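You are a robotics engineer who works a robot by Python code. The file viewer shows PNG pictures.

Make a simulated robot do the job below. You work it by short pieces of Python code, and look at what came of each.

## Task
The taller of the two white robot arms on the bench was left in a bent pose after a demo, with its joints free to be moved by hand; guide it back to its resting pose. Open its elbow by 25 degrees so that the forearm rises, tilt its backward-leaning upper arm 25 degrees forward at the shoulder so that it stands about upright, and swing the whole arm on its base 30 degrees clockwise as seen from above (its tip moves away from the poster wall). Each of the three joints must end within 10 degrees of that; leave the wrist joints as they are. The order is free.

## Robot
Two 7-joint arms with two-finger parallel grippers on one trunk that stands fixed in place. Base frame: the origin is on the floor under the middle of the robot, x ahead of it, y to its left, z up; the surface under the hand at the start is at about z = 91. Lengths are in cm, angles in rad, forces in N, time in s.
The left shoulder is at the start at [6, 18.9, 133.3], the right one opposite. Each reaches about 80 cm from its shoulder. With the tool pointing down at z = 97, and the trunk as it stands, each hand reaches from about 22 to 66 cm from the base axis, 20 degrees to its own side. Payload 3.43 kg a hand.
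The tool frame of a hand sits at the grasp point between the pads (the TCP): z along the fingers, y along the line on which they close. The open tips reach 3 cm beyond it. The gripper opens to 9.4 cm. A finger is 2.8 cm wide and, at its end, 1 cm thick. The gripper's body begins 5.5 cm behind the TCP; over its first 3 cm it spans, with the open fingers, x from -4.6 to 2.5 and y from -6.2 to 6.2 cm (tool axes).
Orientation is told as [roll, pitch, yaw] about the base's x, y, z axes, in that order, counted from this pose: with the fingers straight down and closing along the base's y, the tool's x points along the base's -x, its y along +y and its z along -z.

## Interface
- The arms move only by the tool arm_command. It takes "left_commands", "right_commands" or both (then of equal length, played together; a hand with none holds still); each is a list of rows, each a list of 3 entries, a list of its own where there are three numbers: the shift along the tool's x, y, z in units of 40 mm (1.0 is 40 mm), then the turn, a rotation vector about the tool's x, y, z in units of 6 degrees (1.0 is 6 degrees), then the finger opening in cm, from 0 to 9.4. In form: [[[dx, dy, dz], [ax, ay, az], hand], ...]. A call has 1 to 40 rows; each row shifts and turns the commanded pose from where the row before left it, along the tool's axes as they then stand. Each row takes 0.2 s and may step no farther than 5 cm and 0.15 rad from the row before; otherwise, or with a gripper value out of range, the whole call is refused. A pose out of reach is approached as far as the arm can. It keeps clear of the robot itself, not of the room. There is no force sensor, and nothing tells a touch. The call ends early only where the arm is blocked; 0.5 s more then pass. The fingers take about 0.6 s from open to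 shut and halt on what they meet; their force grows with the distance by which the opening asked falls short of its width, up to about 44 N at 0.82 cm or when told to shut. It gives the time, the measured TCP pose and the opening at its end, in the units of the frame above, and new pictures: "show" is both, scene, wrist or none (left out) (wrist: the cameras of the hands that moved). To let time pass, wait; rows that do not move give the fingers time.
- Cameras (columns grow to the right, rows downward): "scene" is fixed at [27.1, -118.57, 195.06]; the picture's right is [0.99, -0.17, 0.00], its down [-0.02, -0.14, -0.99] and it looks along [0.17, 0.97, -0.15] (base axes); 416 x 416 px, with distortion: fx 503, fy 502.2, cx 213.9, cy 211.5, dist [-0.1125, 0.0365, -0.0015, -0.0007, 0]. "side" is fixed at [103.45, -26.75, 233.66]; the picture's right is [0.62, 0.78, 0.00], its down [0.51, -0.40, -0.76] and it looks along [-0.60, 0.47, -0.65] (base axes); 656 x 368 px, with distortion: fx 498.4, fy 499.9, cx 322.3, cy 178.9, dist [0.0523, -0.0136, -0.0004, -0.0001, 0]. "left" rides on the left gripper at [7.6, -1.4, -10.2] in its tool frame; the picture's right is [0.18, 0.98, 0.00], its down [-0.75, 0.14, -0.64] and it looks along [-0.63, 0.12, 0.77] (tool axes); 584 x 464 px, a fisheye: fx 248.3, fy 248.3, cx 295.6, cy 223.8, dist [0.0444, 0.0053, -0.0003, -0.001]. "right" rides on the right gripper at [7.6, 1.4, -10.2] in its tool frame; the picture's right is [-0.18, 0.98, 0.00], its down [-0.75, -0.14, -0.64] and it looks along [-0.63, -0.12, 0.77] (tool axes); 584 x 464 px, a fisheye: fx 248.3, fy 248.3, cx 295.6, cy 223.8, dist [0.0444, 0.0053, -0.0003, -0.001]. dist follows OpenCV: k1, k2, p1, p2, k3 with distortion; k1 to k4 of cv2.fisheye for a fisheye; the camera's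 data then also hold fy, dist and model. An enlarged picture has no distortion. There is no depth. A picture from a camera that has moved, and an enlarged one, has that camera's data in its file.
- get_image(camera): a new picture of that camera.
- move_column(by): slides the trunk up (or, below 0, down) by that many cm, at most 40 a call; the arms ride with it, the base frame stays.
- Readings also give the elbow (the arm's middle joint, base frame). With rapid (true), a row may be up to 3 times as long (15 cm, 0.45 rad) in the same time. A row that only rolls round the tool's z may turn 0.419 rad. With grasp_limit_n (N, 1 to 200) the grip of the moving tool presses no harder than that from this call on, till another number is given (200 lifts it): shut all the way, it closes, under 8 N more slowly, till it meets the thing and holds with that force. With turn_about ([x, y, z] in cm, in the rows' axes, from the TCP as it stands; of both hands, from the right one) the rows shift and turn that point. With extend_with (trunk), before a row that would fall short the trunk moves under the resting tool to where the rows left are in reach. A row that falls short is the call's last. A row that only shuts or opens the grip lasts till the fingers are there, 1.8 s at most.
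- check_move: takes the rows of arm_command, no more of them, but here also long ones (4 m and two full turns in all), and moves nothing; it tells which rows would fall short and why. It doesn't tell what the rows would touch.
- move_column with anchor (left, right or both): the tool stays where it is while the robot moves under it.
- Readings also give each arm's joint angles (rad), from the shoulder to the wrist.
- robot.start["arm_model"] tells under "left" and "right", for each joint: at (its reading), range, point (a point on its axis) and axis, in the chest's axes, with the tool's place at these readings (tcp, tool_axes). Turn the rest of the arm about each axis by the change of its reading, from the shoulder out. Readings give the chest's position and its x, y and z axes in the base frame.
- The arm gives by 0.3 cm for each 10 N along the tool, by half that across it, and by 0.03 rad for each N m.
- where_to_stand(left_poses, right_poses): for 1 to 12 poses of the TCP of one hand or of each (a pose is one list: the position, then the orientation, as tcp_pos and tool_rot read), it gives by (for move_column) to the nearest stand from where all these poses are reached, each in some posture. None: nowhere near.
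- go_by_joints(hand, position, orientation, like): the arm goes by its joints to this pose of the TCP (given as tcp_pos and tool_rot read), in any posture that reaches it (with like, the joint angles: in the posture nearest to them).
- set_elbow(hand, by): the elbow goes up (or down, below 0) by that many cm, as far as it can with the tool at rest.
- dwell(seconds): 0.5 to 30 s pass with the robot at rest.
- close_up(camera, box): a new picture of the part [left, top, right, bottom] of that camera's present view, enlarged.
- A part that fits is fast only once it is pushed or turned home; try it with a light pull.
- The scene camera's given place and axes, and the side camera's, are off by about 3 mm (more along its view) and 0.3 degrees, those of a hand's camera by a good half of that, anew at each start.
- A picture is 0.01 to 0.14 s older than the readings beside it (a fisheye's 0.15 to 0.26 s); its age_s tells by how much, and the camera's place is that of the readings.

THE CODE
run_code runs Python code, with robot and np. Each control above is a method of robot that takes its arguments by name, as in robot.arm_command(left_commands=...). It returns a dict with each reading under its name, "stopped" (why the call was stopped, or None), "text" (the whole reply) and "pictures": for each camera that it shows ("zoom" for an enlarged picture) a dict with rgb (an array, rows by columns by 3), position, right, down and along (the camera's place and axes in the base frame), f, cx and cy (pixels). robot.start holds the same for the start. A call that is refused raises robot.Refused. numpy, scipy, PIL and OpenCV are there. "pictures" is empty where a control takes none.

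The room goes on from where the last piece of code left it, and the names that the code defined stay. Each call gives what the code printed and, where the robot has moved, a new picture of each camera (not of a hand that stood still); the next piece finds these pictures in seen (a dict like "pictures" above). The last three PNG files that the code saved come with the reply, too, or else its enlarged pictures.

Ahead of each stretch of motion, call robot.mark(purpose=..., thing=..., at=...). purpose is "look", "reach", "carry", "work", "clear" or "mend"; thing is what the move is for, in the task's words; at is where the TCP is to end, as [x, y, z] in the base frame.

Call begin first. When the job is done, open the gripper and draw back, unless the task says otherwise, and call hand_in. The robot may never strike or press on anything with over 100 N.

Request:
begin()

```text
The code runs in /workdir/runs/start0.
t: 0.0
left_tcp_pos: [39.48, 18.94, 130.69]
left_tool_rot: [-0.003, -0.001, 0.0]
left_gripper_width: 9.42
left_joint angles: [0.0, 0.253, -0.141, 2.072, 0.002, 0.956, -0.002]
left_elbow: [15.3, 19.16, 164.08]
right_tcp_pos: [39.48, -18.97, 130.76]
right_tool_rot: [0.003, 0.002, 0.0]
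right_gripper_width: 9.39
right_joint angles: [0.0, 0.241, -0.12, 2.061, 0.0, 0.96, 0.0]
right_elbow: [15.3, -19.0, 164.3]
trunk travel left (down, up): [-90.5, 8.5]
chest position: [0.14, 0.11, 133.25]
chest axes: [[1.0, 0.0, -0.0012], [0.0, 1.0, 0.0], [0.0012, 0.0, 1.0]]
at 0 s; pictures: scene, right, left, side
```

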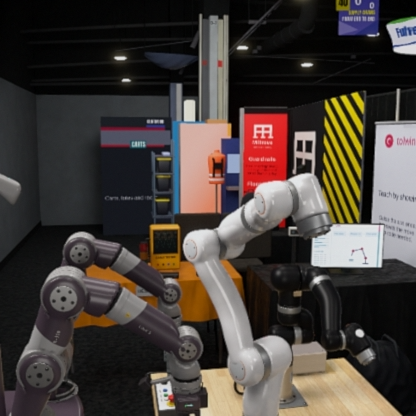

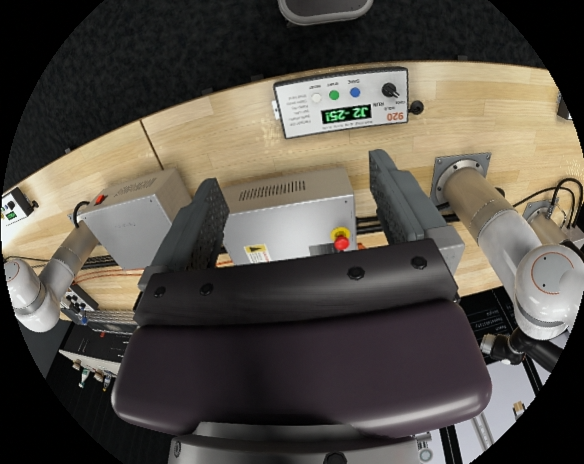

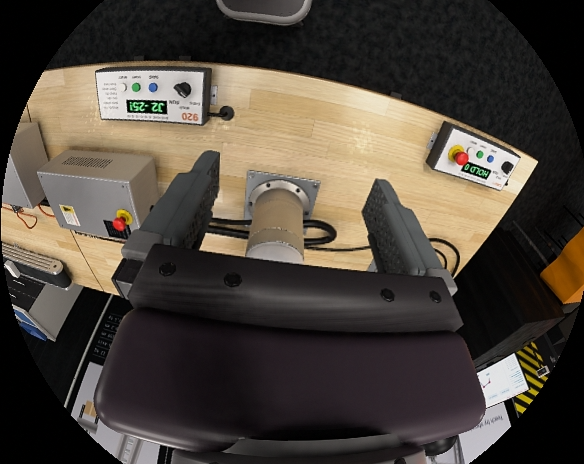

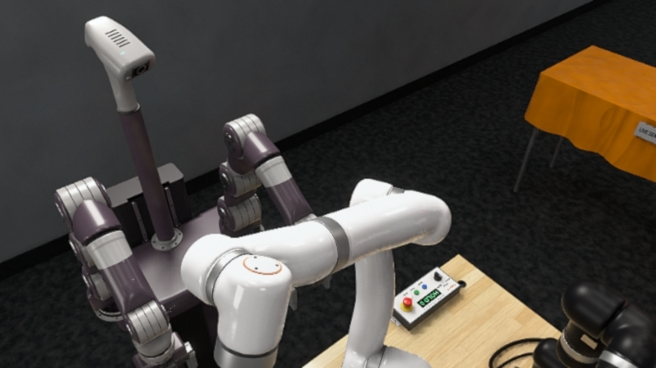

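```python
from PIL import Image
import cv2, json
print(robot.start.keys())
for k,v in robot.start['pictures'].items():
    print(k,{a:(b if a!='rgb' else b.shape) for a,b in v.items()})
print(robot.start['arm_model'])
print(robot.start['text'])
def save(p,name,s=1):
    im=Image.fromarray(p['rgb'] if isinstance(p,dict) else p)
    if s!=1: im=im.resize((int(im.width*s),int(im.height*s)),Image.LANCZOS)
    im.save(name)
P0=robot.start['pictures']
save(P0['scene'],'scene.png',2.5)
save(P0['side'],'side.png',2)
save(P0['right'],'right.png',2)
```

```text
dict_keys(['stopped', 'text', 't', 'left_tcp_pos', 'left_tool_rot', 'left_gripper_width', 'left_joint angles', 'left_elbow', 'right_tcp_pos', 'right_tool_rot', 'right_gripper_width', 'right_joint angles', 'right_elbow', 'trunk travel left (down, up)', 'chest position', 'chest axes', 'pictures', 'arm_model'])
scene {'position': array([  27.1 , -118.57,  195.06]), 'right': array([ 0.9853, -0.1707,  0.    ]), 'down': array([-0.0248, -0.1431, -0.9894]), 'along': array([ 0.1689,  0.9749, -0.1452]), 'f': 503.0, 'cx': 213.9, 'cy': 211.5, 'fy': 502.2, 'dist': array([-0.1125,  0.0365, -0.0015, -0.0007,  0.    ]), 'model': 'radial', 'age_s': 0.09, 'rgb': (416, 416, 3)}
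right {'position': array([ 31.98, -17.53, 141.04]), 'right': array([0.1842, 0.9829, 0.0017]), 'down': array([ 0.7548, -0.1426,  0.6403]), 'along': array([ 0.6296, -0.1167, -0.7681]), 'f': 248.3, 'cx': 295.6, 'cy': 223.8, 'fy': 248.3, 'dist': array([ 0.0444,  0.0053, -0.0003, -0.001 ]), 'model': 'fisheye', 'age_s': 0.186, 'rgb': (464, 584, 3)}
left {'position': array([ 31.91,  17.5 , 141.  ]), 'right': array([-0.1829,  0.9831, -0.0011]), 'down': array([0.7541, 0.1409, 0.6415]), 'along': array([ 0.6309,  0.1165, -0.7671]), 'f': 248.3, 'cx': 295.6, 'cy': 223.8, 'fy': 248.3, 'dist': array([ 0.0444,  0.0053, -0.0003, -0.001 ]), 'model': 'fisheye', 'age_s': 0.18, 'rgb': (464, 584, 3)}
side {'position': array([103.45, -26.75, 233.66]), 'right': array([0.6204, 0.7843, 0.    ]), 'down': array([ 0.5066, -0.4007, -0.7634]), 'along': array([-0.5987,  0.4736, -0.646 ]), 'f': 498.4, 'cx': 322.3, 'cy': 178.9, 'fy': 499.9, 'dist': array([ 0.0523, -0.0136, -0.0004, -0.0001,  0.    ]), 'model': 'radial', 'age_s': 0.082, 'rgb': (368, 656, 3)}
{'left': {'at': [0.00052, 0.2536, -0.14155, 2.07153, 0.00157, 0.95714, -0.00192], 'range': [[-2.25147, 2.25147], [-0.31416, 2.70526], [-0.45379, 1.65806], [0.03491, 2.56563], [-2.86234, 2.86234], [-2.00713, 0.95993], [-3.00197, 3.00197]], 'point': [[5.85, 18.88, -9.95], [5.84, 18.88, 0.05], [9.8, 18.88, 15.42], [15.01, 18.89, 30.82], [24.09, 18.89, 28.69], [39.14, 18.9, 18.13], [39.16, 18.89, 11.13]], 'axis': [[-0.0012, 0.0, 1.0], [-0.0006, 1.0, 0.0], [-0.0006, 1.0, 0.0], [-0.0006, 1.0, 0.0], [-0.8188, -0.0005, 0.5741], [-0.0014, 1.0, -0.0012], [-0.0021, 0.0012, 1.0]], 'slides': [False, False, False, False, False, False, False], 'tcp': [39.19, 18.88, -2.37], 'tool_axes': [[-1.0, 0.0005, -0.0021], [0.0005, 1.0, -0.0012], [0.0021, -0.0012, -1.0]]}, 'right':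 {'at': [0.0, 0.24173, -0.12113, 2.06071, -0.00017, 0.95993, 0.0], 'range': [[-2.25147, 2.25147], [-0.31416, 2.70526], [-0.45379, 1.65806], [0.03491, 2.56563], [-2.86234, 2.86234], [-2.00713, 0.95993], [-3.00197, 3.00197]], 'point': [[5.85, -18.88, -9.95], [5.84, -18.88, 0.05], [9.62, -18.88, 15.47], [14.95, -18.88, 30.82], [24.04, -18.89, 28.71], [39.12, -18.89, 18.18], [39.13, -18.89, 11.18]], 'axis': [[0.0012, 0.0, -1.0], [0.0001, 1.0, 0.0], [0.0001, 1.0, 0.0], [0.0001, 1.0, 0.0], [0.8201, 0.0, -0.5723], [0.0, 1.0, -0.0001], [0.0015, -0.0001, -1.0]], 'slides': [False, False, False, False, False, False, False], 'tcp': [39.15, -18.89, -2.32], 'tool_axes': [[-1.0, -0.0001, -0.0015], [-0.0001, 1.0, -0.0001], [0.0015, -0.0001, -1.0]]}}
t: 0.0
left_tcp_pos: [39.48, 18.94, 130.69]
left_tool_rot: [-0.003, -0.001, 0.0]
left_gripper_width: 9.42
left_joint angles: [0.0, 0.253, -0.141, 2.072, 0.002, 0.956, -0.002]
left_elbow: [15.3, 19.16, 164.08]
right_tcp_pos: [39.48, -18.97, 130.76]
right_tool_rot: [0.003, 0.002, 0.0]
right_gripper_width: 9.39
right_joint angles: [0.0, 0.241, -0.12, 2.061, 0.0, 0.96, 0.0]
right_elbow: [15.3, -19.0, 164.3]
trunk travel left (down, up): [-90.5, 8.5]
chest position: [0.14, 0.11, 133.25]
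chest axes: [[1.0, 0.0, -0.0012], [0.0, 1.0, 0.0], [0.0012, 0.0, 1.0]]
at 0 s; pictures: scene.png, side.png, right.png
```

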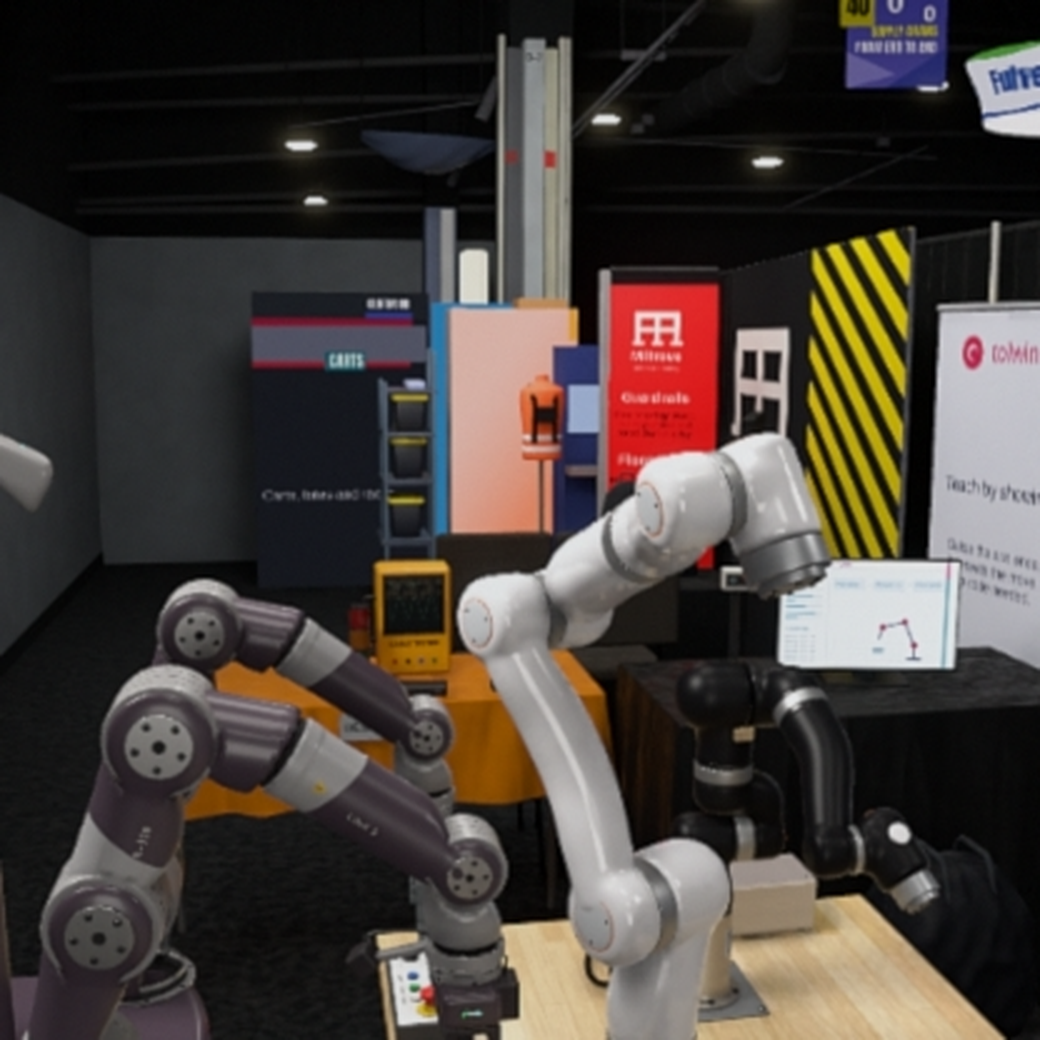

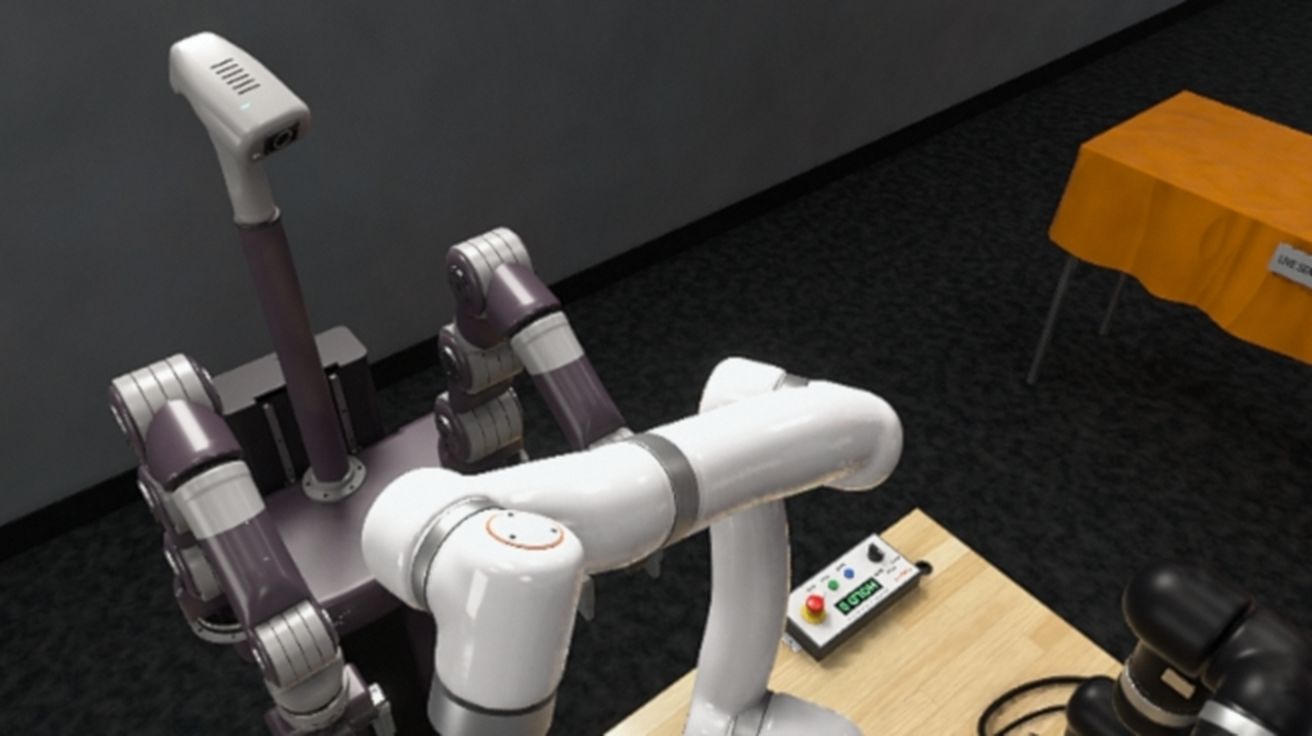

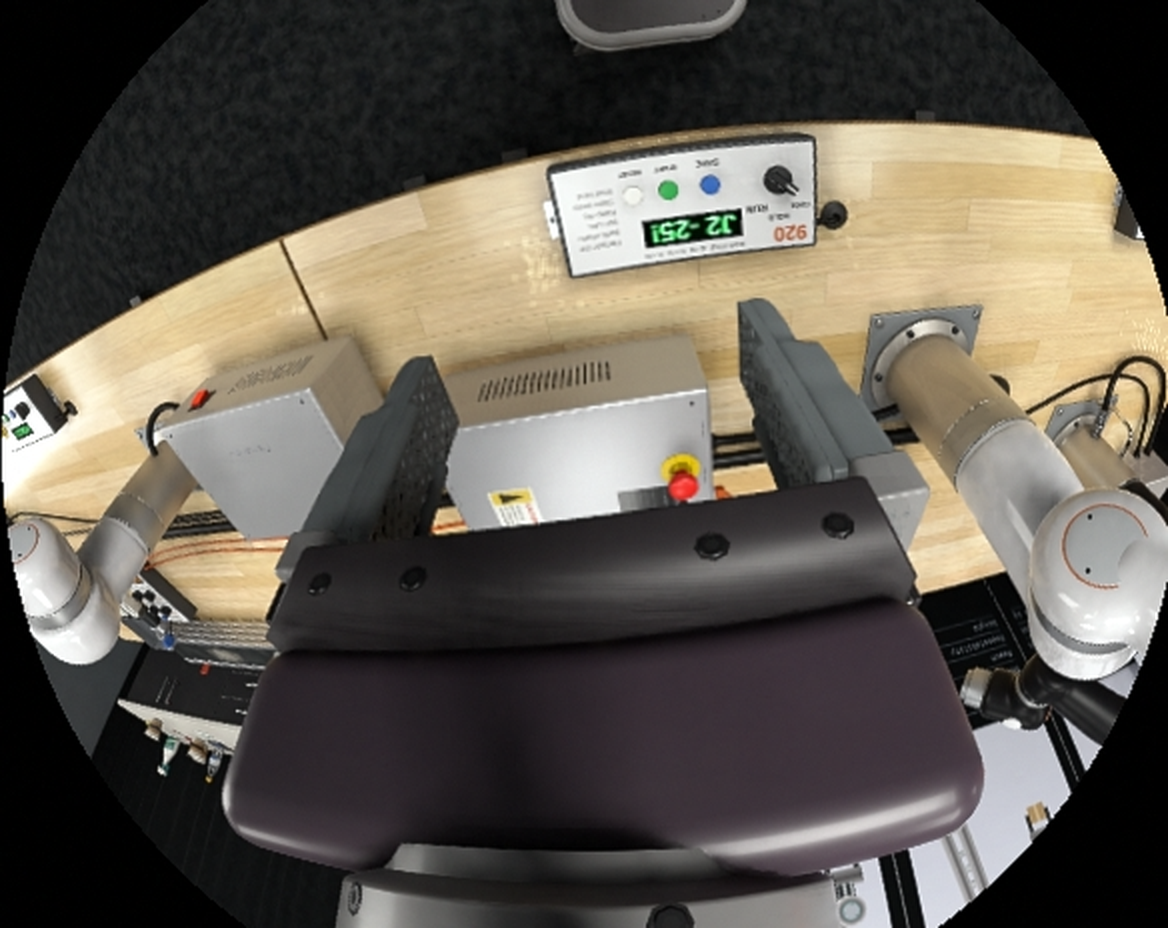

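```python
z=robot.close_up(camera='right',box=[265,55,425,145])['pictures']['zoom']
print({a:(b if a!='rgb' else b.shape) for a,b in z.items()})
save(z['rgb'][::-1,::-1].copy(),'a.png')
z=robot.close_up(camera='scene',box=[170,160,350,340])['pictures']['zoom']
print({a:(b if a!='rgb' else b.shape) for a,b in z.items()})
save(z,'b.png')
save(P0['left'],'left.png',2)
```

```text
{'position': array([ 31.98, -17.53, 141.04]), 'right': array([0.1842, 0.9829, 0.0017]), 'down': array([ 0.7548, -0.1426,  0.6403]), 'along': array([ 0.6296, -0.1167, -0.7681]), 'f': 723.1, 'cx': 103.3, 'cy': 723.9, 'age_s': 0.186, 'rgb': (584, 584, 3)}
{'position': array([  27.1 , -118.57,  195.06]), 'right': array([ 0.9853, -0.1707,  0.    ]), 'down': array([-0.0248, -0.1431, -0.9894]), 'along': array([ 0.1689,  0.9749, -0.1452]), 'f': 1143.6, 'cx': 100.8, 'cy': 118.1, 'age_s': 0.09, 'rgb': (416, 416, 3)}
at 0 s; pictures: a.png, b.png, left.png
```

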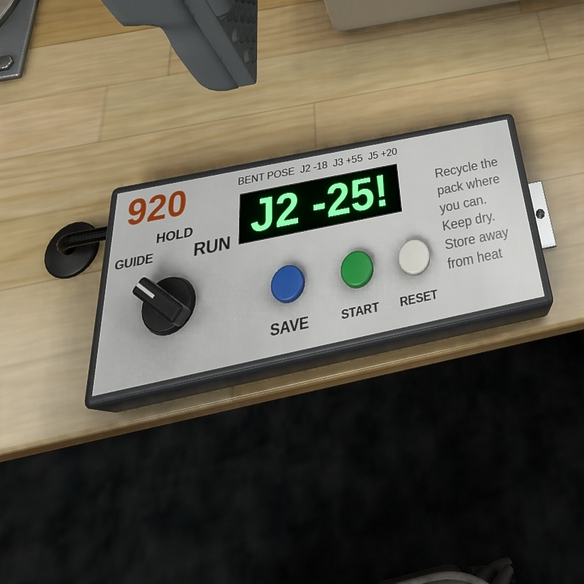

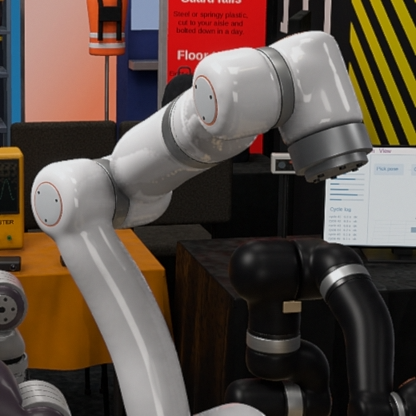

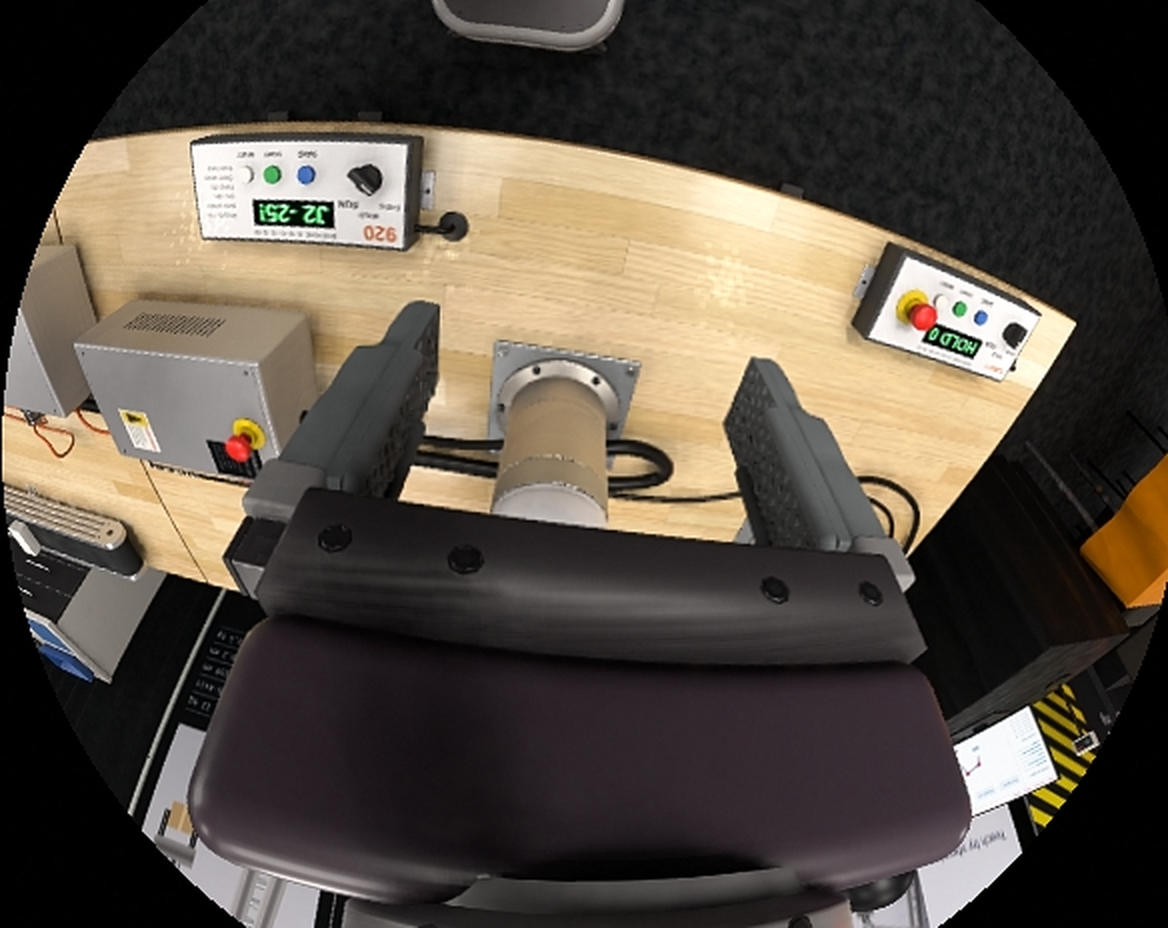

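```python
def proj(p,X):
    X=np.atleast_2d(np.array(X,float))-p['position']
    x=X@p['right']; y=X@p['down']; z=X@p['along']
    m=p.get('model')
    fy=p.get('fy',p['f'])
    if m=='fisheye':
        r=np.hypot(x,y); th=np.arctan2(r,z); k=p['dist']
        td=th*(1+k[0]*th**2+k[1]*th**4+k[2]*th**6+k[3]*th**8)
        return np.c_[p['cx']+p['f']*td*x/np.maximum(r,1e-9),p['cy']+fy*td*y/np.maximum(r,1e-9)]
    a=x/z;b=y/z
    if m=='radial':
        k1,k2,p1,p2,k3=p['dist']; r2=a*a+b*b; g=1+k1*r2+k2*r2**2+k3*r2**3
        a,b=a*g+2*p1*a*b+p2*(r2+2*a*a), b*g+p1*(r2+2*b*b)+2*p2*a*b
    return np.c_[p['cx']+p['f']*a,p['cy']+fy*b]
def ray(p,uv):
    m=p.get('model'); fy=p.get('fy',p['f'])
    a=(uv[0]-p['cx'])/p['f']; b=(uv[1]-p['cy'])/fy
    if m=='fisheye':
        td=np.hypot(a,b); th=td; k=p['dist']
        for _ in range(30): th=td/(1+k[0]*th**2+k[1]*th**4+k[2]*th**6+k[3]*th**8)
        d=np.array([np.sin(th)*a/td,np.sin(th)*b/td,np.cos(th)])
    elif m=='radial':
        K=np.eye(3)
        q=cv2.undistortPoints(np.array([[[a,b]]],float),K,np.array(p['dist'])).ravel()
        d=np.array([q[0],q[1],1])
    else: d=np.array([a,b,1])
    d=d[0]*p['right']+d[1]*p['down']+d[2]*p['along']
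    return p['position'],d/np.linalg.norm(d)
def tri(*obs):
    A=np.zeros((3,3));b=np.zeros(3);R=[]
    for p,uv in obs:
        o,d=ray(p,uv);M=np.eye(3)-np.outer(d,d);A+=M;b+=M@o;R.append((o,M))
    X=np.linalg.solve(A,b)
    return X.round(2),[round(float(np.linalg.norm(M@(X-o))),2) for o,M in R]
def onz(p,uv,z):
    o,d=ray(p,uv); return (o+d*(z-o[2])/d[2]).round(2)
def cu(cam,box):
    return robot.close_up(camera=cam,box=box)['pictures']['zoom']
Z={}
Z['sc_w']=cu('scene',[240,165,340,265]); save(Z['sc_w'],'a.png',2)
Z['sc_e']=cu('scene',[175,195,275,295]); save(Z['sc_e'],'b.png',2)
Z['sc_s']=cu('scene',[205,316,305,416]); save(Z['sc_s'],'c.png',2)
```

```text
at 0 s; pictures: a.png, b.png, c.png
```

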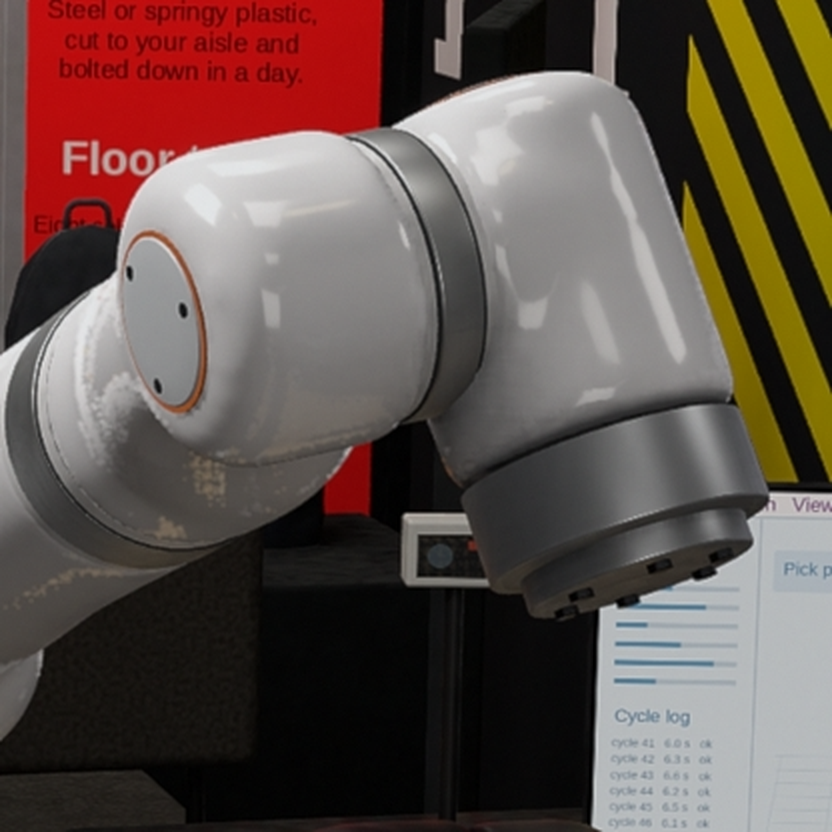

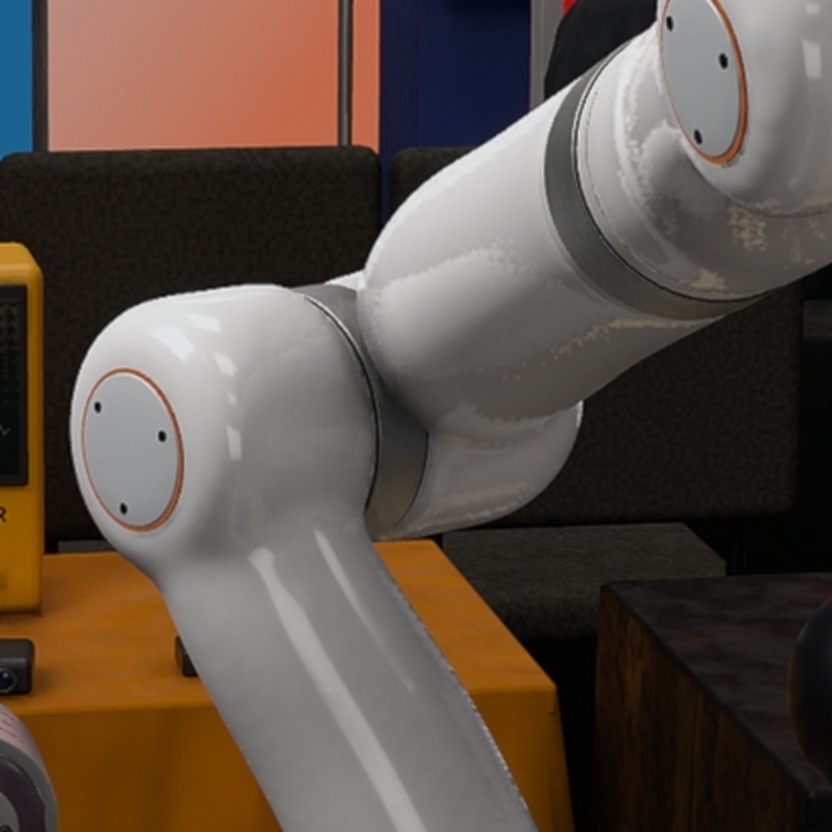

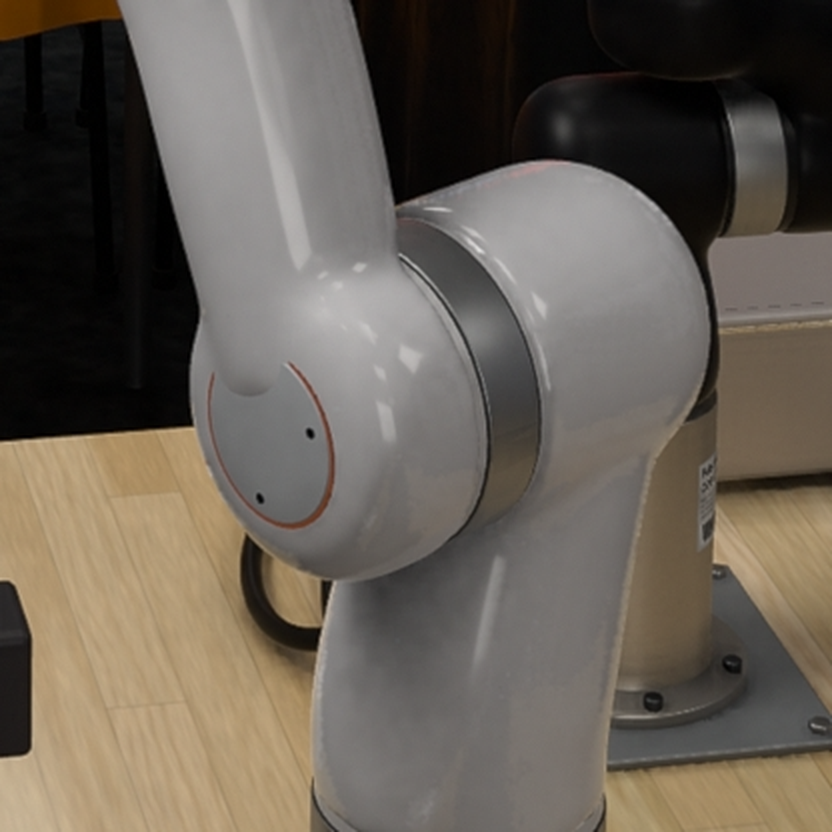

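```python
Z['sd_w']=cu('side',[165,208,325,368]); save(Z['sd_w'],'a.png',1.4)
Z['sd_e']=cu('side',[300,168,500,368]); save(Z['sd_e'],'b.png',1.4)
Z['r_s']=cu('right',[420,140,584,350]); save(Z['r_s'],'c.png',1.5)
for k in Z: print(k,Z[k]['rgb'].shape,Z[k]['f'],Z[k]['cx'],Z[k]['cy'],Z[k]['along'])
```

```text
sc_w (416, 416, 3) 2069.5 -107.5 193.0 [ 0.1689  0.9749 -0.1452]
sc_e (416, 416, 3) 2078.3 161.7 68.4 [ 0.1689  0.9749 -0.1452]
sc_s (416, 416, 3) 1999.8 40.2 -418.5 [ 0.1689  0.9749 -0.1452]
sd_w (373, 656, 3) 1173.6 508.9 -68.1 [-0.5987  0.4736 -0.646 ]
sd_e (373, 656, 3) 938.1 182.6 20.4 [-0.5987  0.4736 -0.646 ]
r_s (584, 584, 3) 136.2 291.8 291.8 [ 0.6296 -0.1167 -0.7681]
at 0 s; pictures: a.png, b.png, c.png
```

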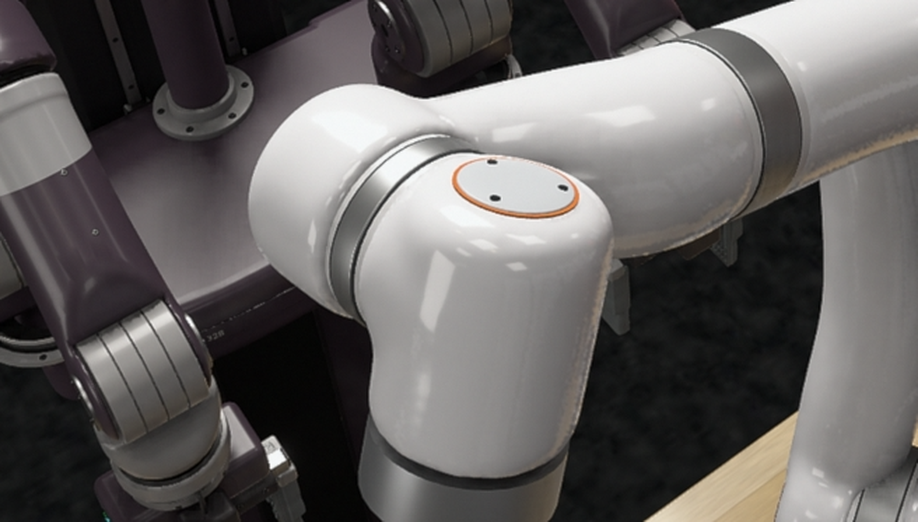

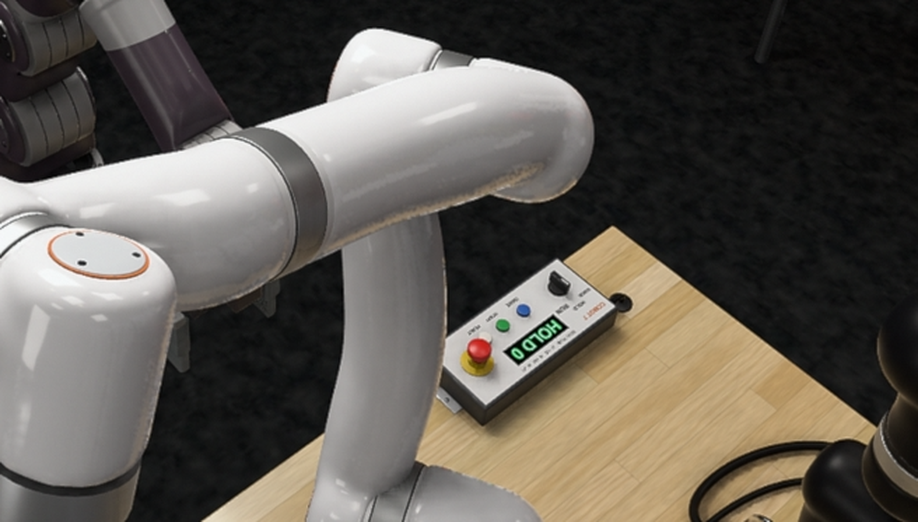

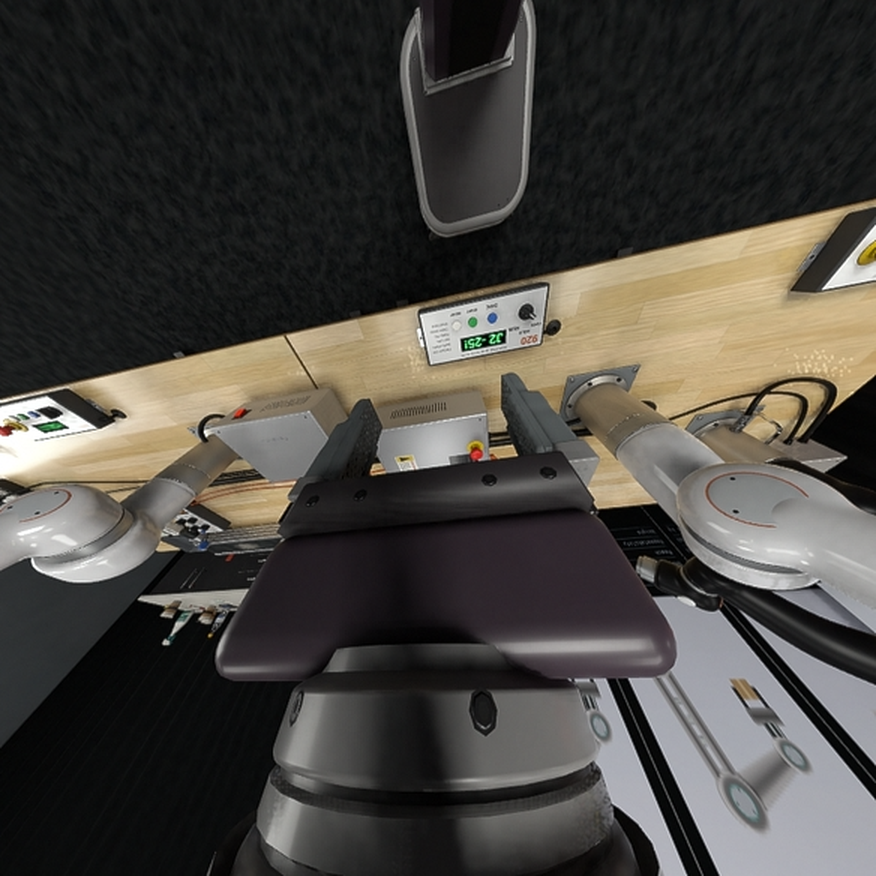

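```python
Z['r_s']=cu('right',[505,235,580,335]); save(Z['r_s'],'a.png',1.5)
Z['r_b']=cu('right',[420,140,530,250]); save(Z['r_b'],'b.png',1.5)
Z['l_b']=cu('left',[225,155,345,275]); save(Z['l_b'],'c.png',1.5)
for k in Z: print(k,Z[k]['rgb'].shape,Z[k]['f'],Z[k]['cx'],Z[k]['cy'],Z[k]['along'])
```

```text
sc_w (416, 416, 3) 2069.5 -107.5 193.0 [ 0.1689  0.9749 -0.1452]
sc_e (416, 416, 3) 2078.3 161.7 68.4 [ 0.1689  0.9749 -0.1452]
sc_s (416, 416, 3) 1999.8 40.2 -418.5 [ 0.1689  0.9749 -0.1452]
sd_w (373, 656, 3) 1173.6 508.9 -68.1 [-0.5987  0.4736 -0.646 ]
sd_e (373, 656, 3) 938.1 182.6 20.4 [-0.5987  0.4736 -0.646 ]
r_s (584, 584, 3) 279.7 -16.1 -16.1 [ 0.6296 -0.1167 -0.7681]
r_b (584, 584, 3) 728.0 -395.1 414.5 [ 0.6296 -0.1167 -0.7681]
l_b (584, 584, 3) 1158.4 345.1 336.0 [ 0.6309  0.1165 -0.7671]
at 0 s; pictures: a.png, b.png, c.png
```

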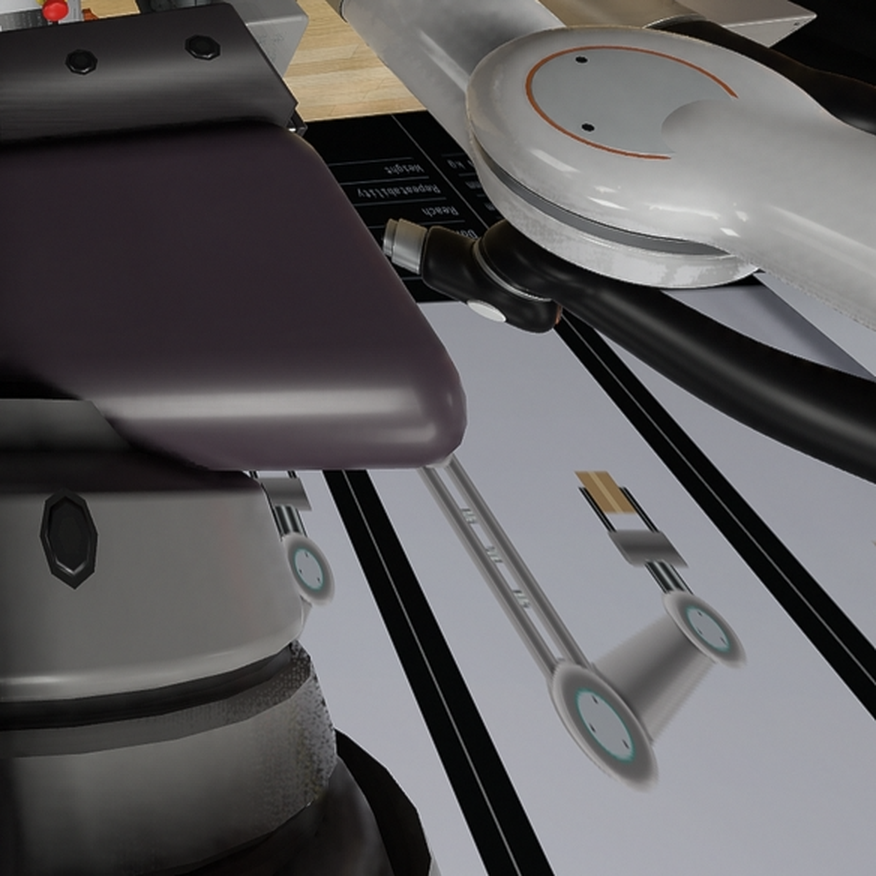

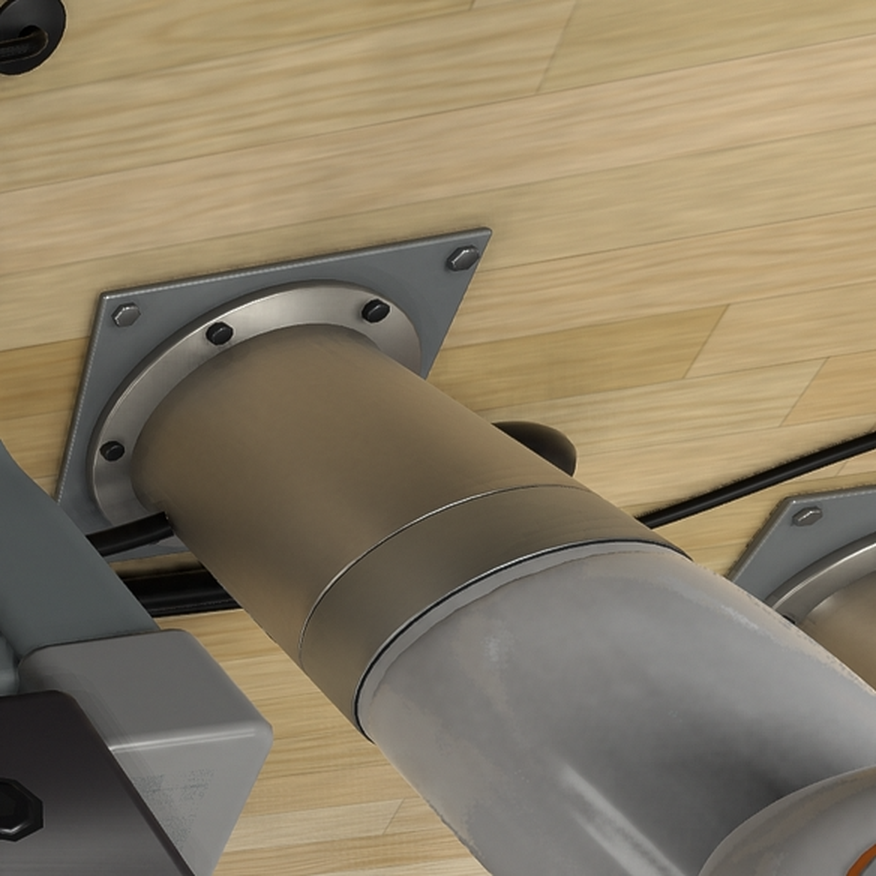

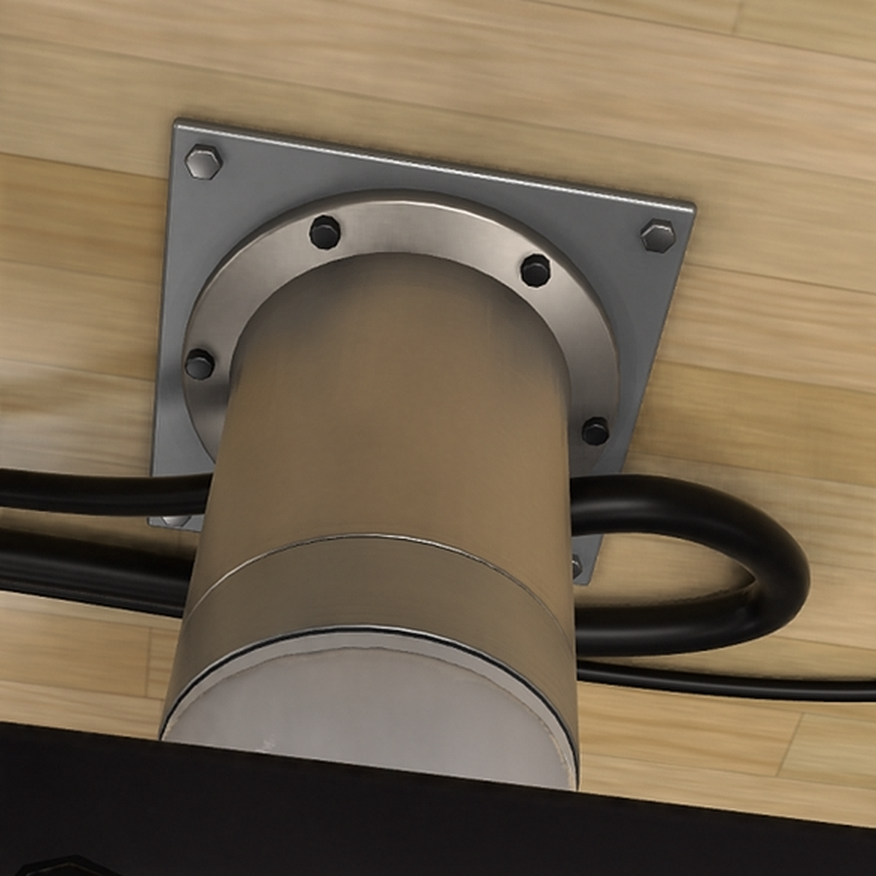

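```python
def S(uv,s): return ((uv[0]+.5)/s-.5,(uv[1]+.5)/s-.5)
print('plate bolts')
print(tri((Z['r_b'],S((125,314),1.5)),(Z['l_b'],S((203,162),1.5))))
print(tri((Z['r_b'],S((462,259),1.5)),(Z['l_b'],S((657,236),1.5))))
for a,b in [((111,451),(199,364)),((219,333),(325,233)),((375,311),(536,270))]:
    print(tri((Z['r_b'],S(a,1.5)),(Z['l_b'],S(b,1.5))))
for uv in [(199,364),(325,233),(536,270),(595,431)]: print(onz(Z['l_b'],S(uv,1.5),93.3))
for uv in [(175,120),(696,207),(148,523),(588,584)]: print(onz(Z['l_b'],S(uv,1.5),92))
print('shoulder screws')
print(tri((Z['r_s'],S((581,60),1.5)),(Z['sc_s'],S((260,498),2))))
print(tri((Z['r_s'],S((587,128),1.5)),(Z['sc_s'],S((310,433),2))))
# ring fits
print('forearm band', tri((P0['side'],(335,242)),(P0['scene'],(252,218))))
print('elbow', tri((P0['side'],(365,200)),(P0['scene'],(191,249))))
```

```text
plate bolts
(array([60.5 , 12.51, 91.12]), [0.17, 0.17])
(array([60.59, 27.5 , 91.  ]), [0.15, 0.15])
(array([67.82, 13.  , 92.  ]), [0.17, 0.17])
(array([61.88, 16.67, 91.97]), [0.17, 0.17])
(array([62.07, 23.69, 91.9 ]), [0.15, 0.15])
[67.08 13.11 93.3 ]
[61.26 16.69 93.3 ]
[61.38 23.52 93.3 ]
[67.41 26.76 93.3 ]
[58.88 11.64 92.  ]
[58.91 28.29 92.  ]
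[75.62 11.62 92.  ]
[75.62 28.3  92.  ]
shoulder screws
(array([ 56.33,  12.36, 126.71]), [0.59, 0.59])
(array([ 57.79,  10.67, 129.81]), [0.64, 0.64])
forearm band (array([ 60.29,   9.83, 173.33]), [0.85, 0.85])
elbow (array([ 46.32,  30.01, 160.96]), [0.78, 0.78])
at 0 s; pictures: none, as the robot has not moved
```

```python
from scipy.optimize import least_squares
def orange(p,box=None):
    hsv=cv2.cvtColor(p['rgb'],cv2.COLOR_RGB2HSV).astype(int)
    m=(hsv[...,0]>=4)&(hsv[...,0]<=14)&(hsv[...,1]>110)&(hsv[...,2]>70)
    v,u=np.nonzero(m)
    if box is not None:
        k=(u>=box[0])&(u<=box[2])&(v>=box[1])&(v<=box[3]);u=u[k];v=v[k]
    return np.c_[u,v].astype(float)
def boxaround(cam,uv,h):
    return [int(uv[0]-h),int(uv[1]-h),int(uv[0]+h),int(uv[1]+h)]
Z['c2']=cu('scene',[220,350,260,390]); Z['c3']=cu('scene',[175,226,215,266]); Z['c5']=cu('scene',[242,184,282,224]); Z['c6']=cu('side',[228,246,298,286])
ims=[]
for k in ['c2','c3','c5','c6']:
    im=Z[k]['rgb'].copy(); o=orange(Z[k]).astype(int); im[o[:,1],o[:,0]]=[0,255,0]; ims.append(im); print(k,im.shape,Z[k]['f'])
save(np.hstack([Z[k]['rgb'] for k in ['c2','c3','c5']]),'a.png')
save(np.hstack(ims[:3]),'b.png')
save(ims[3],'c.png')
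```

```text
c2 (416, 416, 3) 5011.9
c3 (416, 416, 3) 5204.7
c5 (416, 416, 3) 5204.7
c6 (373, 656, 3) 4675.3
at 0 s; pictures: a.png, b.png, c.png
```

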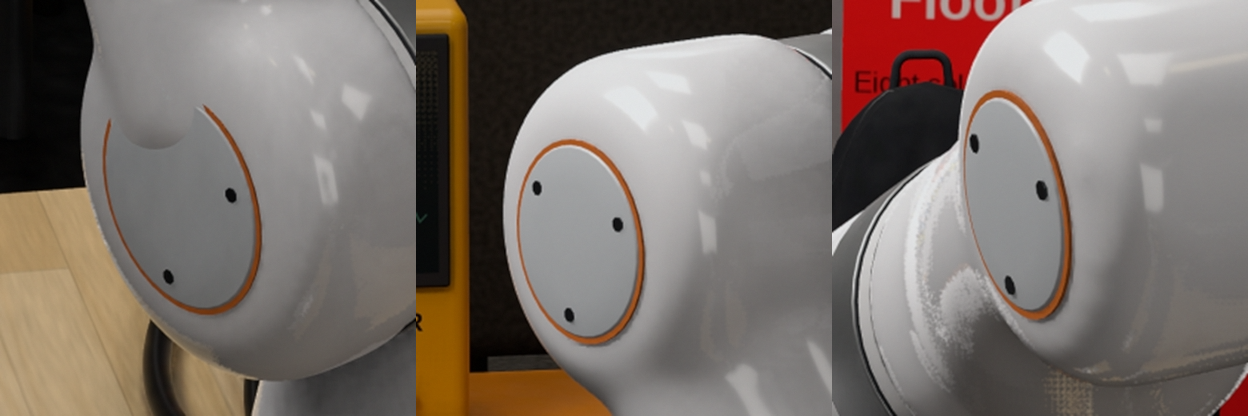

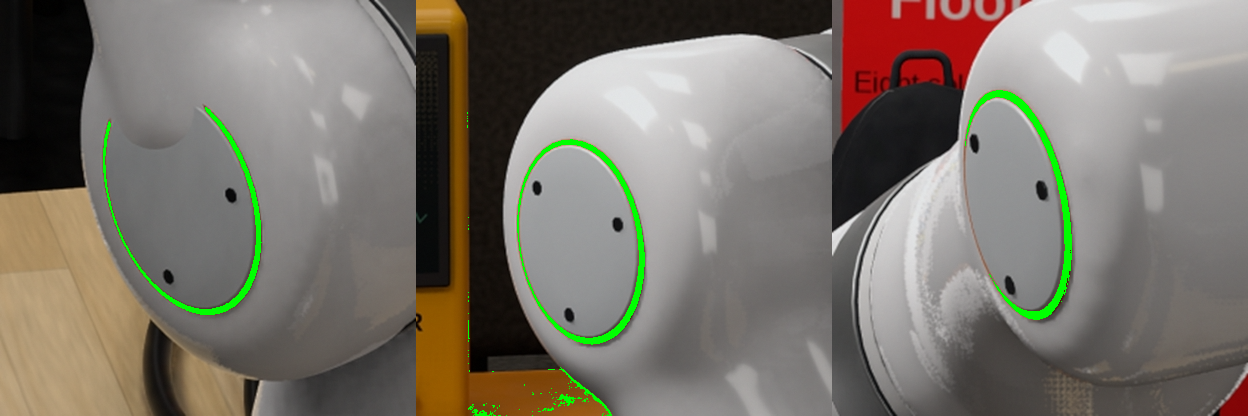

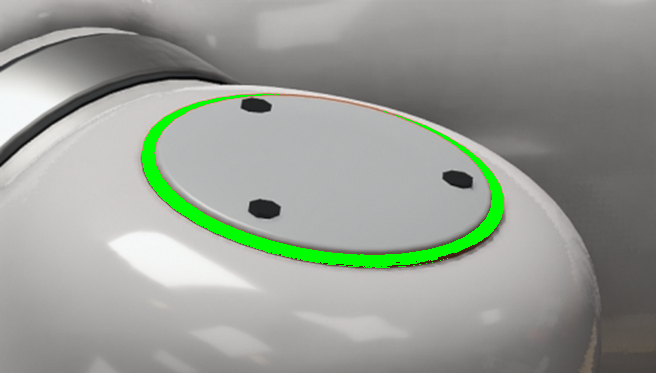

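```python
def rays(p,pts): return np.array([ray(p,q)[1] for q in pts])
def circ_res(o,D,c,n,r):
    t=((c-o)@n)/(D@n); X=o+D*t[:,None]; return np.linalg.norm(X-c,axis=1)-r
def hd(a): return np.array([np.cos(a),np.sin(a),0.])
o2=orange(Z['c2'],[95,95,270,325]); o3=orange(Z['c3'],[95,130,235,352]); o5=orange(Z['c5'],[125,80,250,325]); o2r=orange(Z['r_s'],[345,25,500,112])
def thin(p,pts,n=60):
    c=pts.mean(0); a=np.arctan2(*(pts-c).T[::-1]); b=((a+np.pi)/(2*np.pi)*n).astype(int)
    out=[]
    for i in np.unique(b):
        q=pts[b==i]
        if len(q)>=2: out.append(q.mean(0))
    return rays(p,out)
D2=thin(Z['c2'],o2);D3=thin(Z['c3'],o3);D5=thin(Z['c5'],o5);D2r=thin(Z['r_s'],o2r)
oS=P0['scene']['position'];oR=P0['right']['position'];oD=P0['side']['position']
def f(x): 
    n=hd(x[3]);return np.r_[circ_res(oS,D2,x[:3],n,x[4]),circ_res(oR,D2r,x[:3],n,x[4])]
r=least_squares(f,[56.5,12,129.5,0.6,3.3]);print(r.x,np.degrees(r.x[3]),np.std(r.fun))
for nm,D,dist in [('2',D2,150),('3',D3,150),('5',D5,125)]:
    d0=D.mean(0);d0/=np.linalg.norm(d0)
    def f(x):
        d=d0+x[0]*P0['scene']['right']+x[1]*P0['scene']['down'];d/=np.linalg.norm(d)
        n=hd(x[2])*np.cos(x[4])+np.array([0,0,np.sin(x[4])])
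        return circ_res(oS,D,oS+d*dist,n,x[3])/x[3]
    r=least_squares(f,[0,0,.6,3,0]);d=d0+r.x[0]*P0['scene']['right']+r.x[1]*P0['scene']['down'];d/=np.linalg.norm(d)
    print(nm,d,np.degrees(r.x[[2,4]]),r.x[3]/dist,np.std(r.fun))
```

```text
[ 56.86365238  12.87998824 128.87981708   0.49263282   3.26612014] 28.225781557439273 0.3509792909709228
2 [ 0.19750801  0.87712164 -0.43777644] [30.71036043 -0.38076418] 0.021386729297964892 0.0009745499539792856
3 [ 0.12086626  0.96826832 -0.21874144] [30.87793135 -0.36374341] 0.019159683405730002 0.0020931287987639583
5 [ 0.25782035  0.95751844 -0.12917856] [11.62734466  7.65134516] 0.021528784259856805 0.002632809503315272
at 0 s; pictures: none, as the robot has not moved
```

```python
Z['d3']=cu('side',[340,170,460,250]); save(Z['d3'],'a.png',1.5)
Z['d4']=cu('side',[270,200,400,290]); save(Z['d4'],'b.png',1.5)
Z['d2']=cu('side',[320,290,450,368]); save(Z['d2'],'c.png',1.5)
```

```text
at 0 s; pictures: a.png, b.png, c.png
```

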